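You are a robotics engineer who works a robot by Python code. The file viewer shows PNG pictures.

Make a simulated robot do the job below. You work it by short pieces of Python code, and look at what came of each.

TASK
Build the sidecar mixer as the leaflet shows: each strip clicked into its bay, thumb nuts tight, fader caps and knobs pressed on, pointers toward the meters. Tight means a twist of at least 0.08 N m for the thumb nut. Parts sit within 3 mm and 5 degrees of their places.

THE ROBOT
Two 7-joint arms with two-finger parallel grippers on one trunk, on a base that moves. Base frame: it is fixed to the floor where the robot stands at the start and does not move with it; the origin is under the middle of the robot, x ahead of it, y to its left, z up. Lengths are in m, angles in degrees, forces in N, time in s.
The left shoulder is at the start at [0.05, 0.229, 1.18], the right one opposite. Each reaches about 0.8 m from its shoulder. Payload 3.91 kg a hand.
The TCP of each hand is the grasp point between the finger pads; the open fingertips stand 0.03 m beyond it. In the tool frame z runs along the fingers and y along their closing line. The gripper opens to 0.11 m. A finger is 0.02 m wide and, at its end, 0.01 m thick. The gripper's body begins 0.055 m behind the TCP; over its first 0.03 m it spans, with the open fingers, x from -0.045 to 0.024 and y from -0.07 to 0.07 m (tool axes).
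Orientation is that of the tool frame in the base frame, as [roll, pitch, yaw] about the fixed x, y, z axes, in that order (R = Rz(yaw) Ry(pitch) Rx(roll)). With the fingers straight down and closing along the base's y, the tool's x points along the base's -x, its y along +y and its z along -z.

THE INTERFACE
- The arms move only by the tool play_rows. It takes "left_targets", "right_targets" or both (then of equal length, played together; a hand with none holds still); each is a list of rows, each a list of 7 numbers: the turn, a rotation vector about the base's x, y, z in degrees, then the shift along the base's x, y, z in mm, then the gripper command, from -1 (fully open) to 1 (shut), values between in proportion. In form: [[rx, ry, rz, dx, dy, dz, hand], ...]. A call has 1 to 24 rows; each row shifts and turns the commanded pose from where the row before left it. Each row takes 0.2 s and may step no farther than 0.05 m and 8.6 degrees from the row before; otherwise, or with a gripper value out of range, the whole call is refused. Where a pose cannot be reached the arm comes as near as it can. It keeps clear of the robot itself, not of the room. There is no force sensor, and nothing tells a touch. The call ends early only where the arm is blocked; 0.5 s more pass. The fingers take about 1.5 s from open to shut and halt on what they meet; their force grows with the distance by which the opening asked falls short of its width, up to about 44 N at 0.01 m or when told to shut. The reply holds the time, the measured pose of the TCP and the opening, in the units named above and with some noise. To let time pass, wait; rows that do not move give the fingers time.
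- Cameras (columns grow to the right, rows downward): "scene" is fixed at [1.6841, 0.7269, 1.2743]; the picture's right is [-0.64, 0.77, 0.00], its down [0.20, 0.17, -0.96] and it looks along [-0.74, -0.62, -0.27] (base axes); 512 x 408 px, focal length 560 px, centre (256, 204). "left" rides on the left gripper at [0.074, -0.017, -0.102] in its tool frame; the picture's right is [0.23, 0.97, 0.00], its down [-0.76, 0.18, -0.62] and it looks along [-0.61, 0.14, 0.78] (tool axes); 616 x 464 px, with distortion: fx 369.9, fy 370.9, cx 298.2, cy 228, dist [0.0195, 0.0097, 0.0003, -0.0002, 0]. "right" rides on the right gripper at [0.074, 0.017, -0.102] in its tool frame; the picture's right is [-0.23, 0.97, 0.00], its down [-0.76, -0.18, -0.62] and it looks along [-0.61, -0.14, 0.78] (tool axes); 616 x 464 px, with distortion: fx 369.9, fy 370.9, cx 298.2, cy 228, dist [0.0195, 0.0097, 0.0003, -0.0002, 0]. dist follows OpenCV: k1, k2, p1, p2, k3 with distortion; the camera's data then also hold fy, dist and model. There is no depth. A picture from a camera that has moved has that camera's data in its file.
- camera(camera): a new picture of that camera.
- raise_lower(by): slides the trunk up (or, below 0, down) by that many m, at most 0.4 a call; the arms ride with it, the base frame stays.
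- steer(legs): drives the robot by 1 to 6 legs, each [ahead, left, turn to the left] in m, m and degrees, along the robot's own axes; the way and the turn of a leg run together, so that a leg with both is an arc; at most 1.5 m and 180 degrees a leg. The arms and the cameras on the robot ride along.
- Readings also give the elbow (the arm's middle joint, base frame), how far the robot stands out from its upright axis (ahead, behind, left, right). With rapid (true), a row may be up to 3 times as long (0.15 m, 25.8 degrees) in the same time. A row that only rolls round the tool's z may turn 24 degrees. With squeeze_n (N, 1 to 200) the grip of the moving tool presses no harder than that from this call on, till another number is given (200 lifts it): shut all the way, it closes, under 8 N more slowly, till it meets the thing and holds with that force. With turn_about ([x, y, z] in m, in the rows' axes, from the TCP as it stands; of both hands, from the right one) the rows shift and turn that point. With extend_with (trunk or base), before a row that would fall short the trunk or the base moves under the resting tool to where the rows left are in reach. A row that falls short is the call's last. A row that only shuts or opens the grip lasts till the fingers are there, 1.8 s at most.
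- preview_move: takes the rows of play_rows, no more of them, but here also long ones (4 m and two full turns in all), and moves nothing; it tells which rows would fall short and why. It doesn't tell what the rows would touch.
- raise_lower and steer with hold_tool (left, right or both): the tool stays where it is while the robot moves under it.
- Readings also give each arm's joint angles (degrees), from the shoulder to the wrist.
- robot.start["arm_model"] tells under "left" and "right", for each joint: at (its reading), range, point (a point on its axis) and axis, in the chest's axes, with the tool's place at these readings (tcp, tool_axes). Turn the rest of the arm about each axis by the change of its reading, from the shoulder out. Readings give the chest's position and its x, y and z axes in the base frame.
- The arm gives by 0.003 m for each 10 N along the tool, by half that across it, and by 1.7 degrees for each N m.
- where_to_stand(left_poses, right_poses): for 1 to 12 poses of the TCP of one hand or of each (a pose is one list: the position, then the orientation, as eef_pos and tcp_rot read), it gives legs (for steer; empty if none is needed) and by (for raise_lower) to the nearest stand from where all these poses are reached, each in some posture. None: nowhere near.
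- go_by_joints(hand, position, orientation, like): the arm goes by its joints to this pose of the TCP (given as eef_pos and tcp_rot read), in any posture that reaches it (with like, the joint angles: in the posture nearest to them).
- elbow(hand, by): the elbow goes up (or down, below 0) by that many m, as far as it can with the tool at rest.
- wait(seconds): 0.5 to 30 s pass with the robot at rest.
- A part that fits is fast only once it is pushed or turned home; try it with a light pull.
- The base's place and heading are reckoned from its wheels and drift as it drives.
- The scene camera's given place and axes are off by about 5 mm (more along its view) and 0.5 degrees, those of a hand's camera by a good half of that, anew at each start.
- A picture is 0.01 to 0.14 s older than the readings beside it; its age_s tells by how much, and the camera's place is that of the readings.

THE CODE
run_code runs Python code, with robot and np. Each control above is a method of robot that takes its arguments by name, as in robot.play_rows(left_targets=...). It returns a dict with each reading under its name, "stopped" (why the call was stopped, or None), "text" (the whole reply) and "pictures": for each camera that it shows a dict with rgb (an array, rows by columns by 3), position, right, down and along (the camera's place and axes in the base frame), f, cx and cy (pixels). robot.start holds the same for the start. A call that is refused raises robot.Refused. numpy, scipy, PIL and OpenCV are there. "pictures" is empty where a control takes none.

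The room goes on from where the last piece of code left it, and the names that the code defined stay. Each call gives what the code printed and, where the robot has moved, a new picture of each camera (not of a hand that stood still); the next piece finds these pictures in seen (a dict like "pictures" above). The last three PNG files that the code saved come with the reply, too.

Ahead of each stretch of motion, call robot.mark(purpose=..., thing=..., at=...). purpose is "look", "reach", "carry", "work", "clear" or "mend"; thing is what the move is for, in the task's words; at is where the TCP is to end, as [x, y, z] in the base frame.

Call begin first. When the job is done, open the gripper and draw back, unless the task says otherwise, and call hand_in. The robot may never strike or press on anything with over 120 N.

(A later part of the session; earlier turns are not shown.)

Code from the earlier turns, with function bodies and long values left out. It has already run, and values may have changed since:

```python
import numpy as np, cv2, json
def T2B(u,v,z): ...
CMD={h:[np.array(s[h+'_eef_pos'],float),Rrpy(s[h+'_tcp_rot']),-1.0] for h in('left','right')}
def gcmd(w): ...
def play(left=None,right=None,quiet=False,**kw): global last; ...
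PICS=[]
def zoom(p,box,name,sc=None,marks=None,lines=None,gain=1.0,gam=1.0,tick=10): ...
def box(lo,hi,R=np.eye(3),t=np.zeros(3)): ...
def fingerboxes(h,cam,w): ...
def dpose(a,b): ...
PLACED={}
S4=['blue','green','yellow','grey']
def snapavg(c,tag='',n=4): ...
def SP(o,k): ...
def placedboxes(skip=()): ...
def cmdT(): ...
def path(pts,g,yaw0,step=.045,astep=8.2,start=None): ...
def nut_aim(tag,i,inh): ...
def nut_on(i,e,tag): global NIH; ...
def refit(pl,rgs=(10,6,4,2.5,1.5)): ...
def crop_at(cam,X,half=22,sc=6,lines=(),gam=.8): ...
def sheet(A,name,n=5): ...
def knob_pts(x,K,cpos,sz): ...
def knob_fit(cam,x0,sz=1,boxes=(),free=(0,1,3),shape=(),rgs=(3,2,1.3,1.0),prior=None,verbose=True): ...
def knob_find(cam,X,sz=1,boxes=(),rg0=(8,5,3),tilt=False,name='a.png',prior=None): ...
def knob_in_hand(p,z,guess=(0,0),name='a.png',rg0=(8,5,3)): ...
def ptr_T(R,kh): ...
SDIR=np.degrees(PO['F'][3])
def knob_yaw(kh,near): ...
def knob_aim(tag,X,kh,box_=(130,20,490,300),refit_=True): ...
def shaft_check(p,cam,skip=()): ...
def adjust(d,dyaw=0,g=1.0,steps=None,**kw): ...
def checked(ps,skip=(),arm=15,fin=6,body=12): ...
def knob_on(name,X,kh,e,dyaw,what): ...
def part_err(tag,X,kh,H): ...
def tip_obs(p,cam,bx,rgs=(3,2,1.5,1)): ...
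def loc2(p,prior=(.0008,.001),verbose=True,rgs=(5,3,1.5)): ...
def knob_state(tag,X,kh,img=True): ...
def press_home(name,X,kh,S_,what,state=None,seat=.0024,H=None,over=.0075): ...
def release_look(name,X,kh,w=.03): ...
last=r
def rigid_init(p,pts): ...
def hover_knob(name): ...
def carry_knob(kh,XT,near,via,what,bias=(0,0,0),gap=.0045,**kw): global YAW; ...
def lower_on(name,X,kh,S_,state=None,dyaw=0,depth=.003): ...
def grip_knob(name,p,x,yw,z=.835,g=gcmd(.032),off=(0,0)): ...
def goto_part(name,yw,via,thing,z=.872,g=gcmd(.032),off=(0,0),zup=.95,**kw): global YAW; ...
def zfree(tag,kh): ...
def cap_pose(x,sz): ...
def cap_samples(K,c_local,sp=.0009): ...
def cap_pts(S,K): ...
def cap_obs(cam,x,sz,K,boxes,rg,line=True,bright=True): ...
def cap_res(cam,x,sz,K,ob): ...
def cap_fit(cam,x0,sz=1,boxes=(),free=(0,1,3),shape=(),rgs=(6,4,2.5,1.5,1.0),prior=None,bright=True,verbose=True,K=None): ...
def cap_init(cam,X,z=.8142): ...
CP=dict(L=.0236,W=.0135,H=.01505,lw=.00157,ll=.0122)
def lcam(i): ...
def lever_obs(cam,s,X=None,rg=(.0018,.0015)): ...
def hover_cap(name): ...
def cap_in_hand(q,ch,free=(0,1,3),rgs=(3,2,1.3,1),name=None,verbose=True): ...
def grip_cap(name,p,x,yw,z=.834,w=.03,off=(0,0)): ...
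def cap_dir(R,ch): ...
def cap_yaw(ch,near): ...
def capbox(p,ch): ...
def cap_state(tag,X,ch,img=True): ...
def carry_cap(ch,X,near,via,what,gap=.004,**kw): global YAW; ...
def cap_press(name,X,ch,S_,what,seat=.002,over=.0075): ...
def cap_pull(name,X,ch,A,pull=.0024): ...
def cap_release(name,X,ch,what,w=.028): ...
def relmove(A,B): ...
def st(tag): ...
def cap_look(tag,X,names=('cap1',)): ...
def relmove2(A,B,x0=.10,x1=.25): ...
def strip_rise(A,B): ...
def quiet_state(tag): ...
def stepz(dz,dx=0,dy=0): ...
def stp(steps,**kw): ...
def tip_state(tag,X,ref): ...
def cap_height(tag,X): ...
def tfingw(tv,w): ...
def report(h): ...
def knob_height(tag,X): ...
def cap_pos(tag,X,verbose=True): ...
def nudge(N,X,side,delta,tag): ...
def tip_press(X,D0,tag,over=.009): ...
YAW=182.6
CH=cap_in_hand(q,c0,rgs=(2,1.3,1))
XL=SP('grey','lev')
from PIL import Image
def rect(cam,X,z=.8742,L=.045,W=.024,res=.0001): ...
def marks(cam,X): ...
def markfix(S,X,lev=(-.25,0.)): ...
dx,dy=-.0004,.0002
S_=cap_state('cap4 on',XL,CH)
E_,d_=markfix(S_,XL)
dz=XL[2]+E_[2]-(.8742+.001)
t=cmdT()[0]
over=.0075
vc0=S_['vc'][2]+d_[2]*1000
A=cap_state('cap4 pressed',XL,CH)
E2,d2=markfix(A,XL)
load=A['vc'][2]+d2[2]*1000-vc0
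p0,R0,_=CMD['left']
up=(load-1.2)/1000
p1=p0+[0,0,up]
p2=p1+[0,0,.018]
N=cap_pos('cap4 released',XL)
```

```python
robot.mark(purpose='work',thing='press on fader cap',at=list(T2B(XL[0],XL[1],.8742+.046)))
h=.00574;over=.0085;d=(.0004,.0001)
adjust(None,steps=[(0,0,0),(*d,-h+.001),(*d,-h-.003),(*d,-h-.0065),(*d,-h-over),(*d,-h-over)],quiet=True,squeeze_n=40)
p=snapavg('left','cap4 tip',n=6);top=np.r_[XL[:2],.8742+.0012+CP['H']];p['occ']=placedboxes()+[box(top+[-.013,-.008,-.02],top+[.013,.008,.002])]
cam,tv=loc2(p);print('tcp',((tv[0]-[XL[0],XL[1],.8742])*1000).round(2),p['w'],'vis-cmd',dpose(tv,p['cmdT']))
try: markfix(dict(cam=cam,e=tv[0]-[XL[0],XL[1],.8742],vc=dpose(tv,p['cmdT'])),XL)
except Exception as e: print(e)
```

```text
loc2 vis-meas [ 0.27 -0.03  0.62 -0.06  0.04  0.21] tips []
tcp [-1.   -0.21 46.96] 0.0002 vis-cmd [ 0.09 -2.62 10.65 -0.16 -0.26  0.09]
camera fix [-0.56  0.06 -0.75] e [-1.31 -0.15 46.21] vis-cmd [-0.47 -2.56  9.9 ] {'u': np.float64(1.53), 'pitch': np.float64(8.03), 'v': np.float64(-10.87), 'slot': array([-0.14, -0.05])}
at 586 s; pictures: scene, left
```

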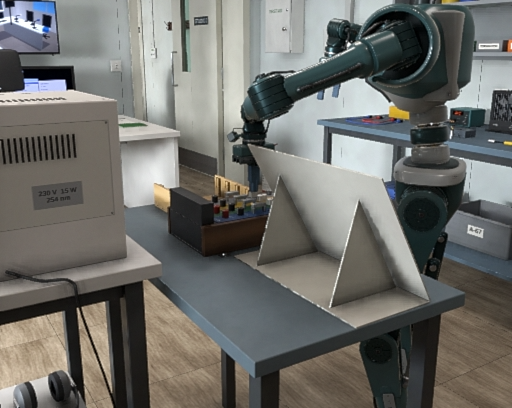

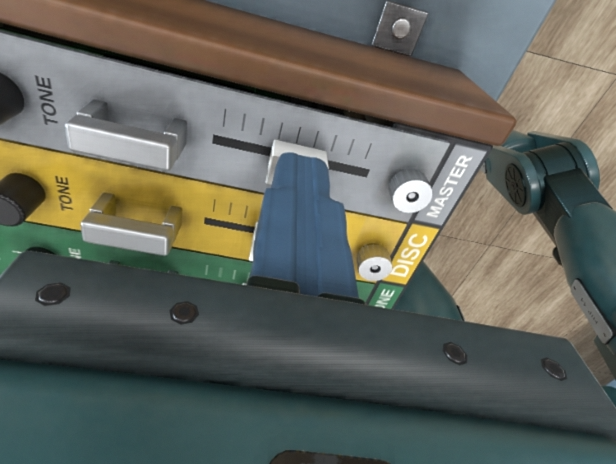

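```python
PLACED['cap4']=np.r_[XL[:2],.8742+.001+CP['H']]
t=cmdT()[0]
ps=path([(t[0],t[1],.945,YAW,1.0),(t[0]+.008,t[1]-.003,.99,YAW,0.0),(.125,-.635,1.045,YAW,-1.0)],-1.0,YAW)
ps+= [ps[-1]]
o=checked(ps,skip=('cap4',))
robot.mark(purpose='clear',thing='sidecar mixer',at=list(T2B(.125,-.635,1.045)))
play(left=ps,squeeze_n=200)
F=snapavg('left','final',n=8);Image.fromarray(F['rgb']).resize((1232,928),Image.LANCZOS).save('a.png')
print(last['left_opening'],last['right_opening'])
```

```text
sim: arm 64 fingers (21, 'cap3') body (84, 'handles') joint margin 23 ok True end [77, 43, -81, 105, -99, 92, 26] [ 0.244 -0.359  1.227]
left t 587.4 T [ 0.1254 -0.6377  1.0429] err mm [-0.5 -2.7 -2.1] open 0.11 q [76.3, 43.0, -81.4, 105.1, -99.8, 91.7, 26.0] elbowT [ 0.244 -0.363  1.229] stop None
0.11 0.11
at 587 s; pictures: scene, left, a.png
```

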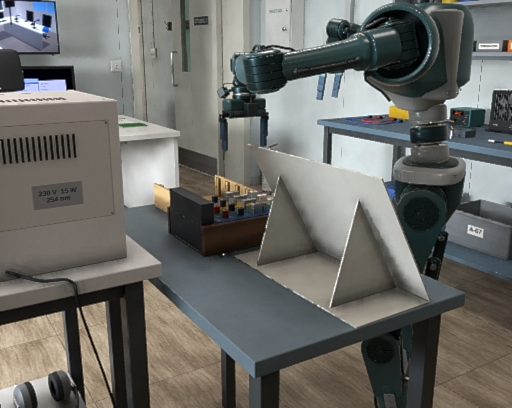

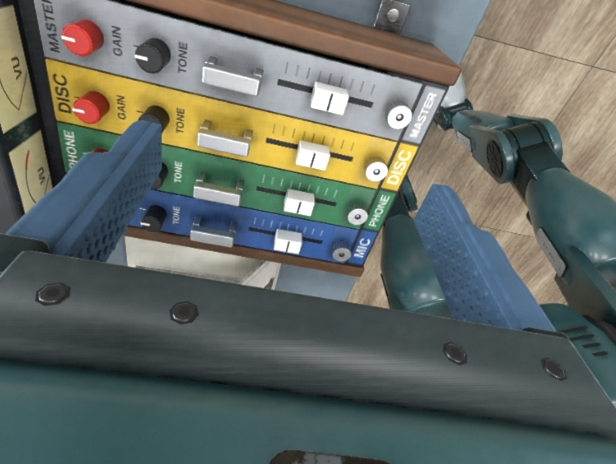

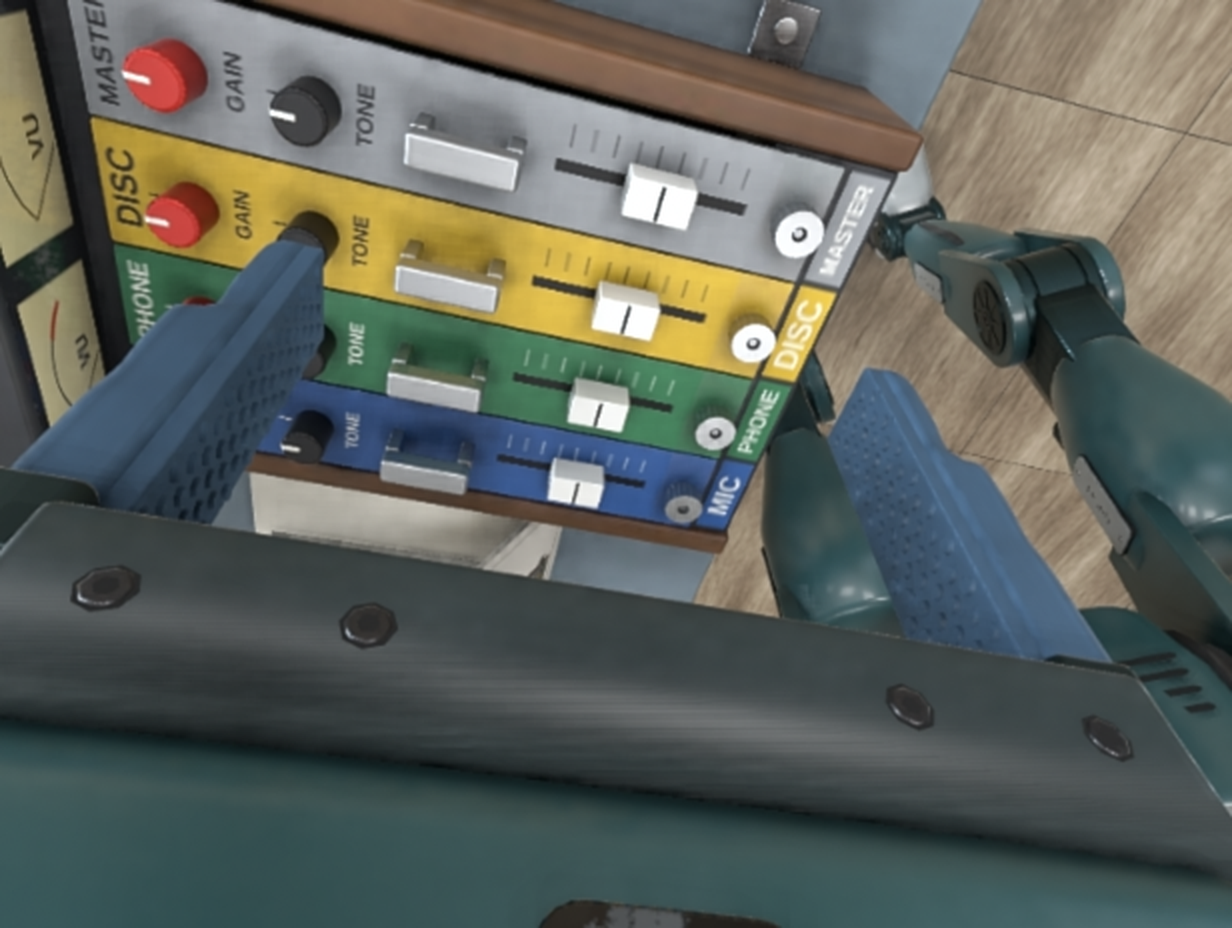

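```python
F['occ']=placedboxes();cam,tv=loc2(F);bx=fingerboxes('left',cam,F['w'])
for i,s in enumerate(S4):
    T_=np.r_[SP(s,'lev')[:2],.8742+.0012+CP['H']]
    x,K,uv=cap_fit(cam,np.r_[T_,np.radians(SDIR),0,0],1,bx,free=(0,1,3),rgs=(3,2,1.3,1),bright=False,verbose=False)
    print(s,'cap off',((x[:3]-T_)*1000).round(2),'ang %.1f'%(np.degrees(x[3])-SDIR),len(uv))
Sc=snapavg('scene','final scene',n=12)
Image.fromarray(Sc['rgb'][160:290,140:330]).resize((1330,910),Image.LANCZOS).save('b.png')
print([(i,p['tag'],p['cam']) for i,p in enumerate(PICS[:40])])
print([ (i,p['tag']) for i,p in enumerate(PICS) if 'leaf' in p['tag'].lower()])
```

```text
loc2 vis-meas [ 0.57  0.09  1.12 -0.08  0.08  0.11] tips [('bla1', [0.04, -0.34]), ('red3', [-0.05, 0.1]), ('red4', [0.02, 0.11]), ('bla4', [-0.02, 0.1])]
blue cap off [-0.21 -0.16  0.  ] ang 0.8 140
green cap off [-0.06  0.33  0.  ] ang 0.2 140
yellow cap off [0.07 0.26 0.  ] ang 0.2 134
grey cap off [0.06 0.16 0.  ] ang -0.0 135
[(0, 'leaflet', 'left'), (1, 'frame1', 'right'), (2, 'frame1b', 'right'), (3, 'mid', 'right'), (4, 'blue', 'right'), (5, 'blue pre', 'right'), (6, 'blue gripped', 'right'), (7, 'blue hover', 'right'), (8, 'watch', 'left'), (9, 'blue mouth', 'right'), (10, 'watch', 'left'), (11, 'blue low', 'right'), (12, 'watch', 'left'), (13, 'tilt', 'scene'), (14, 'relieved', 'right'), (15, 'watch', 'left'), (16, 'blue tilt4', 'right'), (17, 'watch', 'left'), (18, 'blue level', 'right'), (19, 'watch', 'left'), (20, 'blue 17', 'right'), (21, 'watch', 'left'), (22, 'blue 5', 'right'), (23, 'watch', 'left'), (24, 'blue pressed', 'right'), (25, 'watch', 'left'), (26, 'blue pressed2', 'right'), (27, 'blue pull', 'right'), (28, 'watch', 'left'), (29, 'green open', 'right'), (30, 'green hover', 'right'), (31, 'watch', 'left'),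 (32, 'green in', 'right'), (33, 'watch', 'left'), (34, 'green 4', 'right'), (35, 'green seated', 'right'), (36, 'watch', 'left'), (37, 'yellow open', 'right'), (38, 'yellow hover', 'right'), (39, 'watch', 'left')]
[(0, 'leaflet')]
at 587 s; pictures: b.png
```

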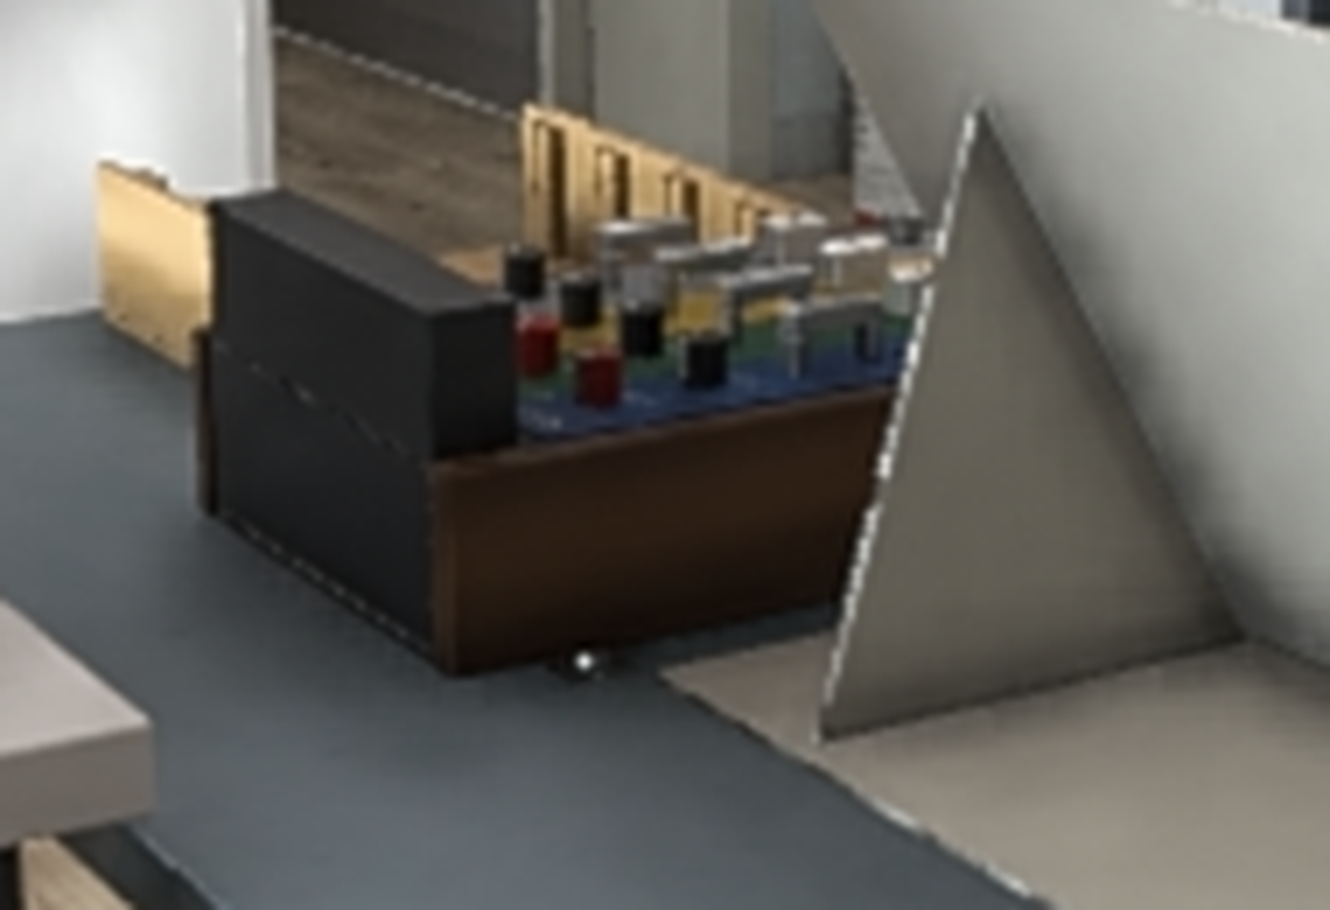

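```python
Image.fromarray(PICS[0]['rgb']).resize((1540,1160),Image.LANCZOS).save('a.png')
```

```text
at 587 s; pictures: a.png
```

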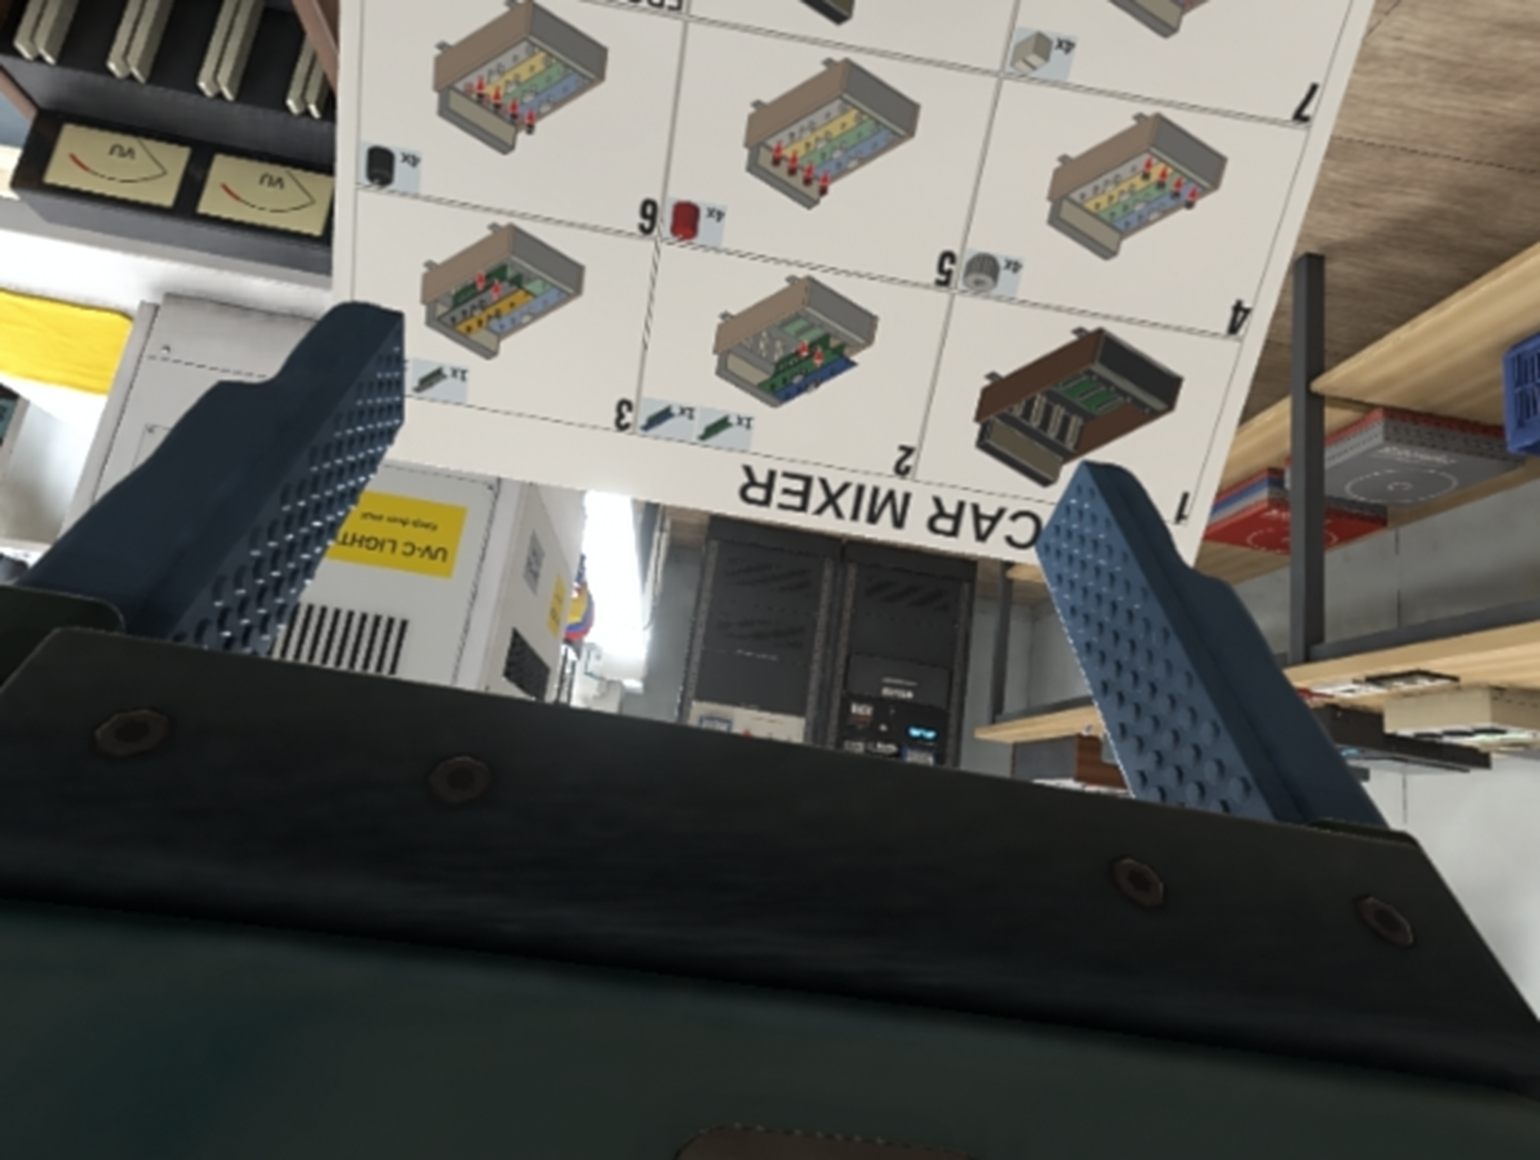

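Request:
hand_in()

```text
Handed in.
```

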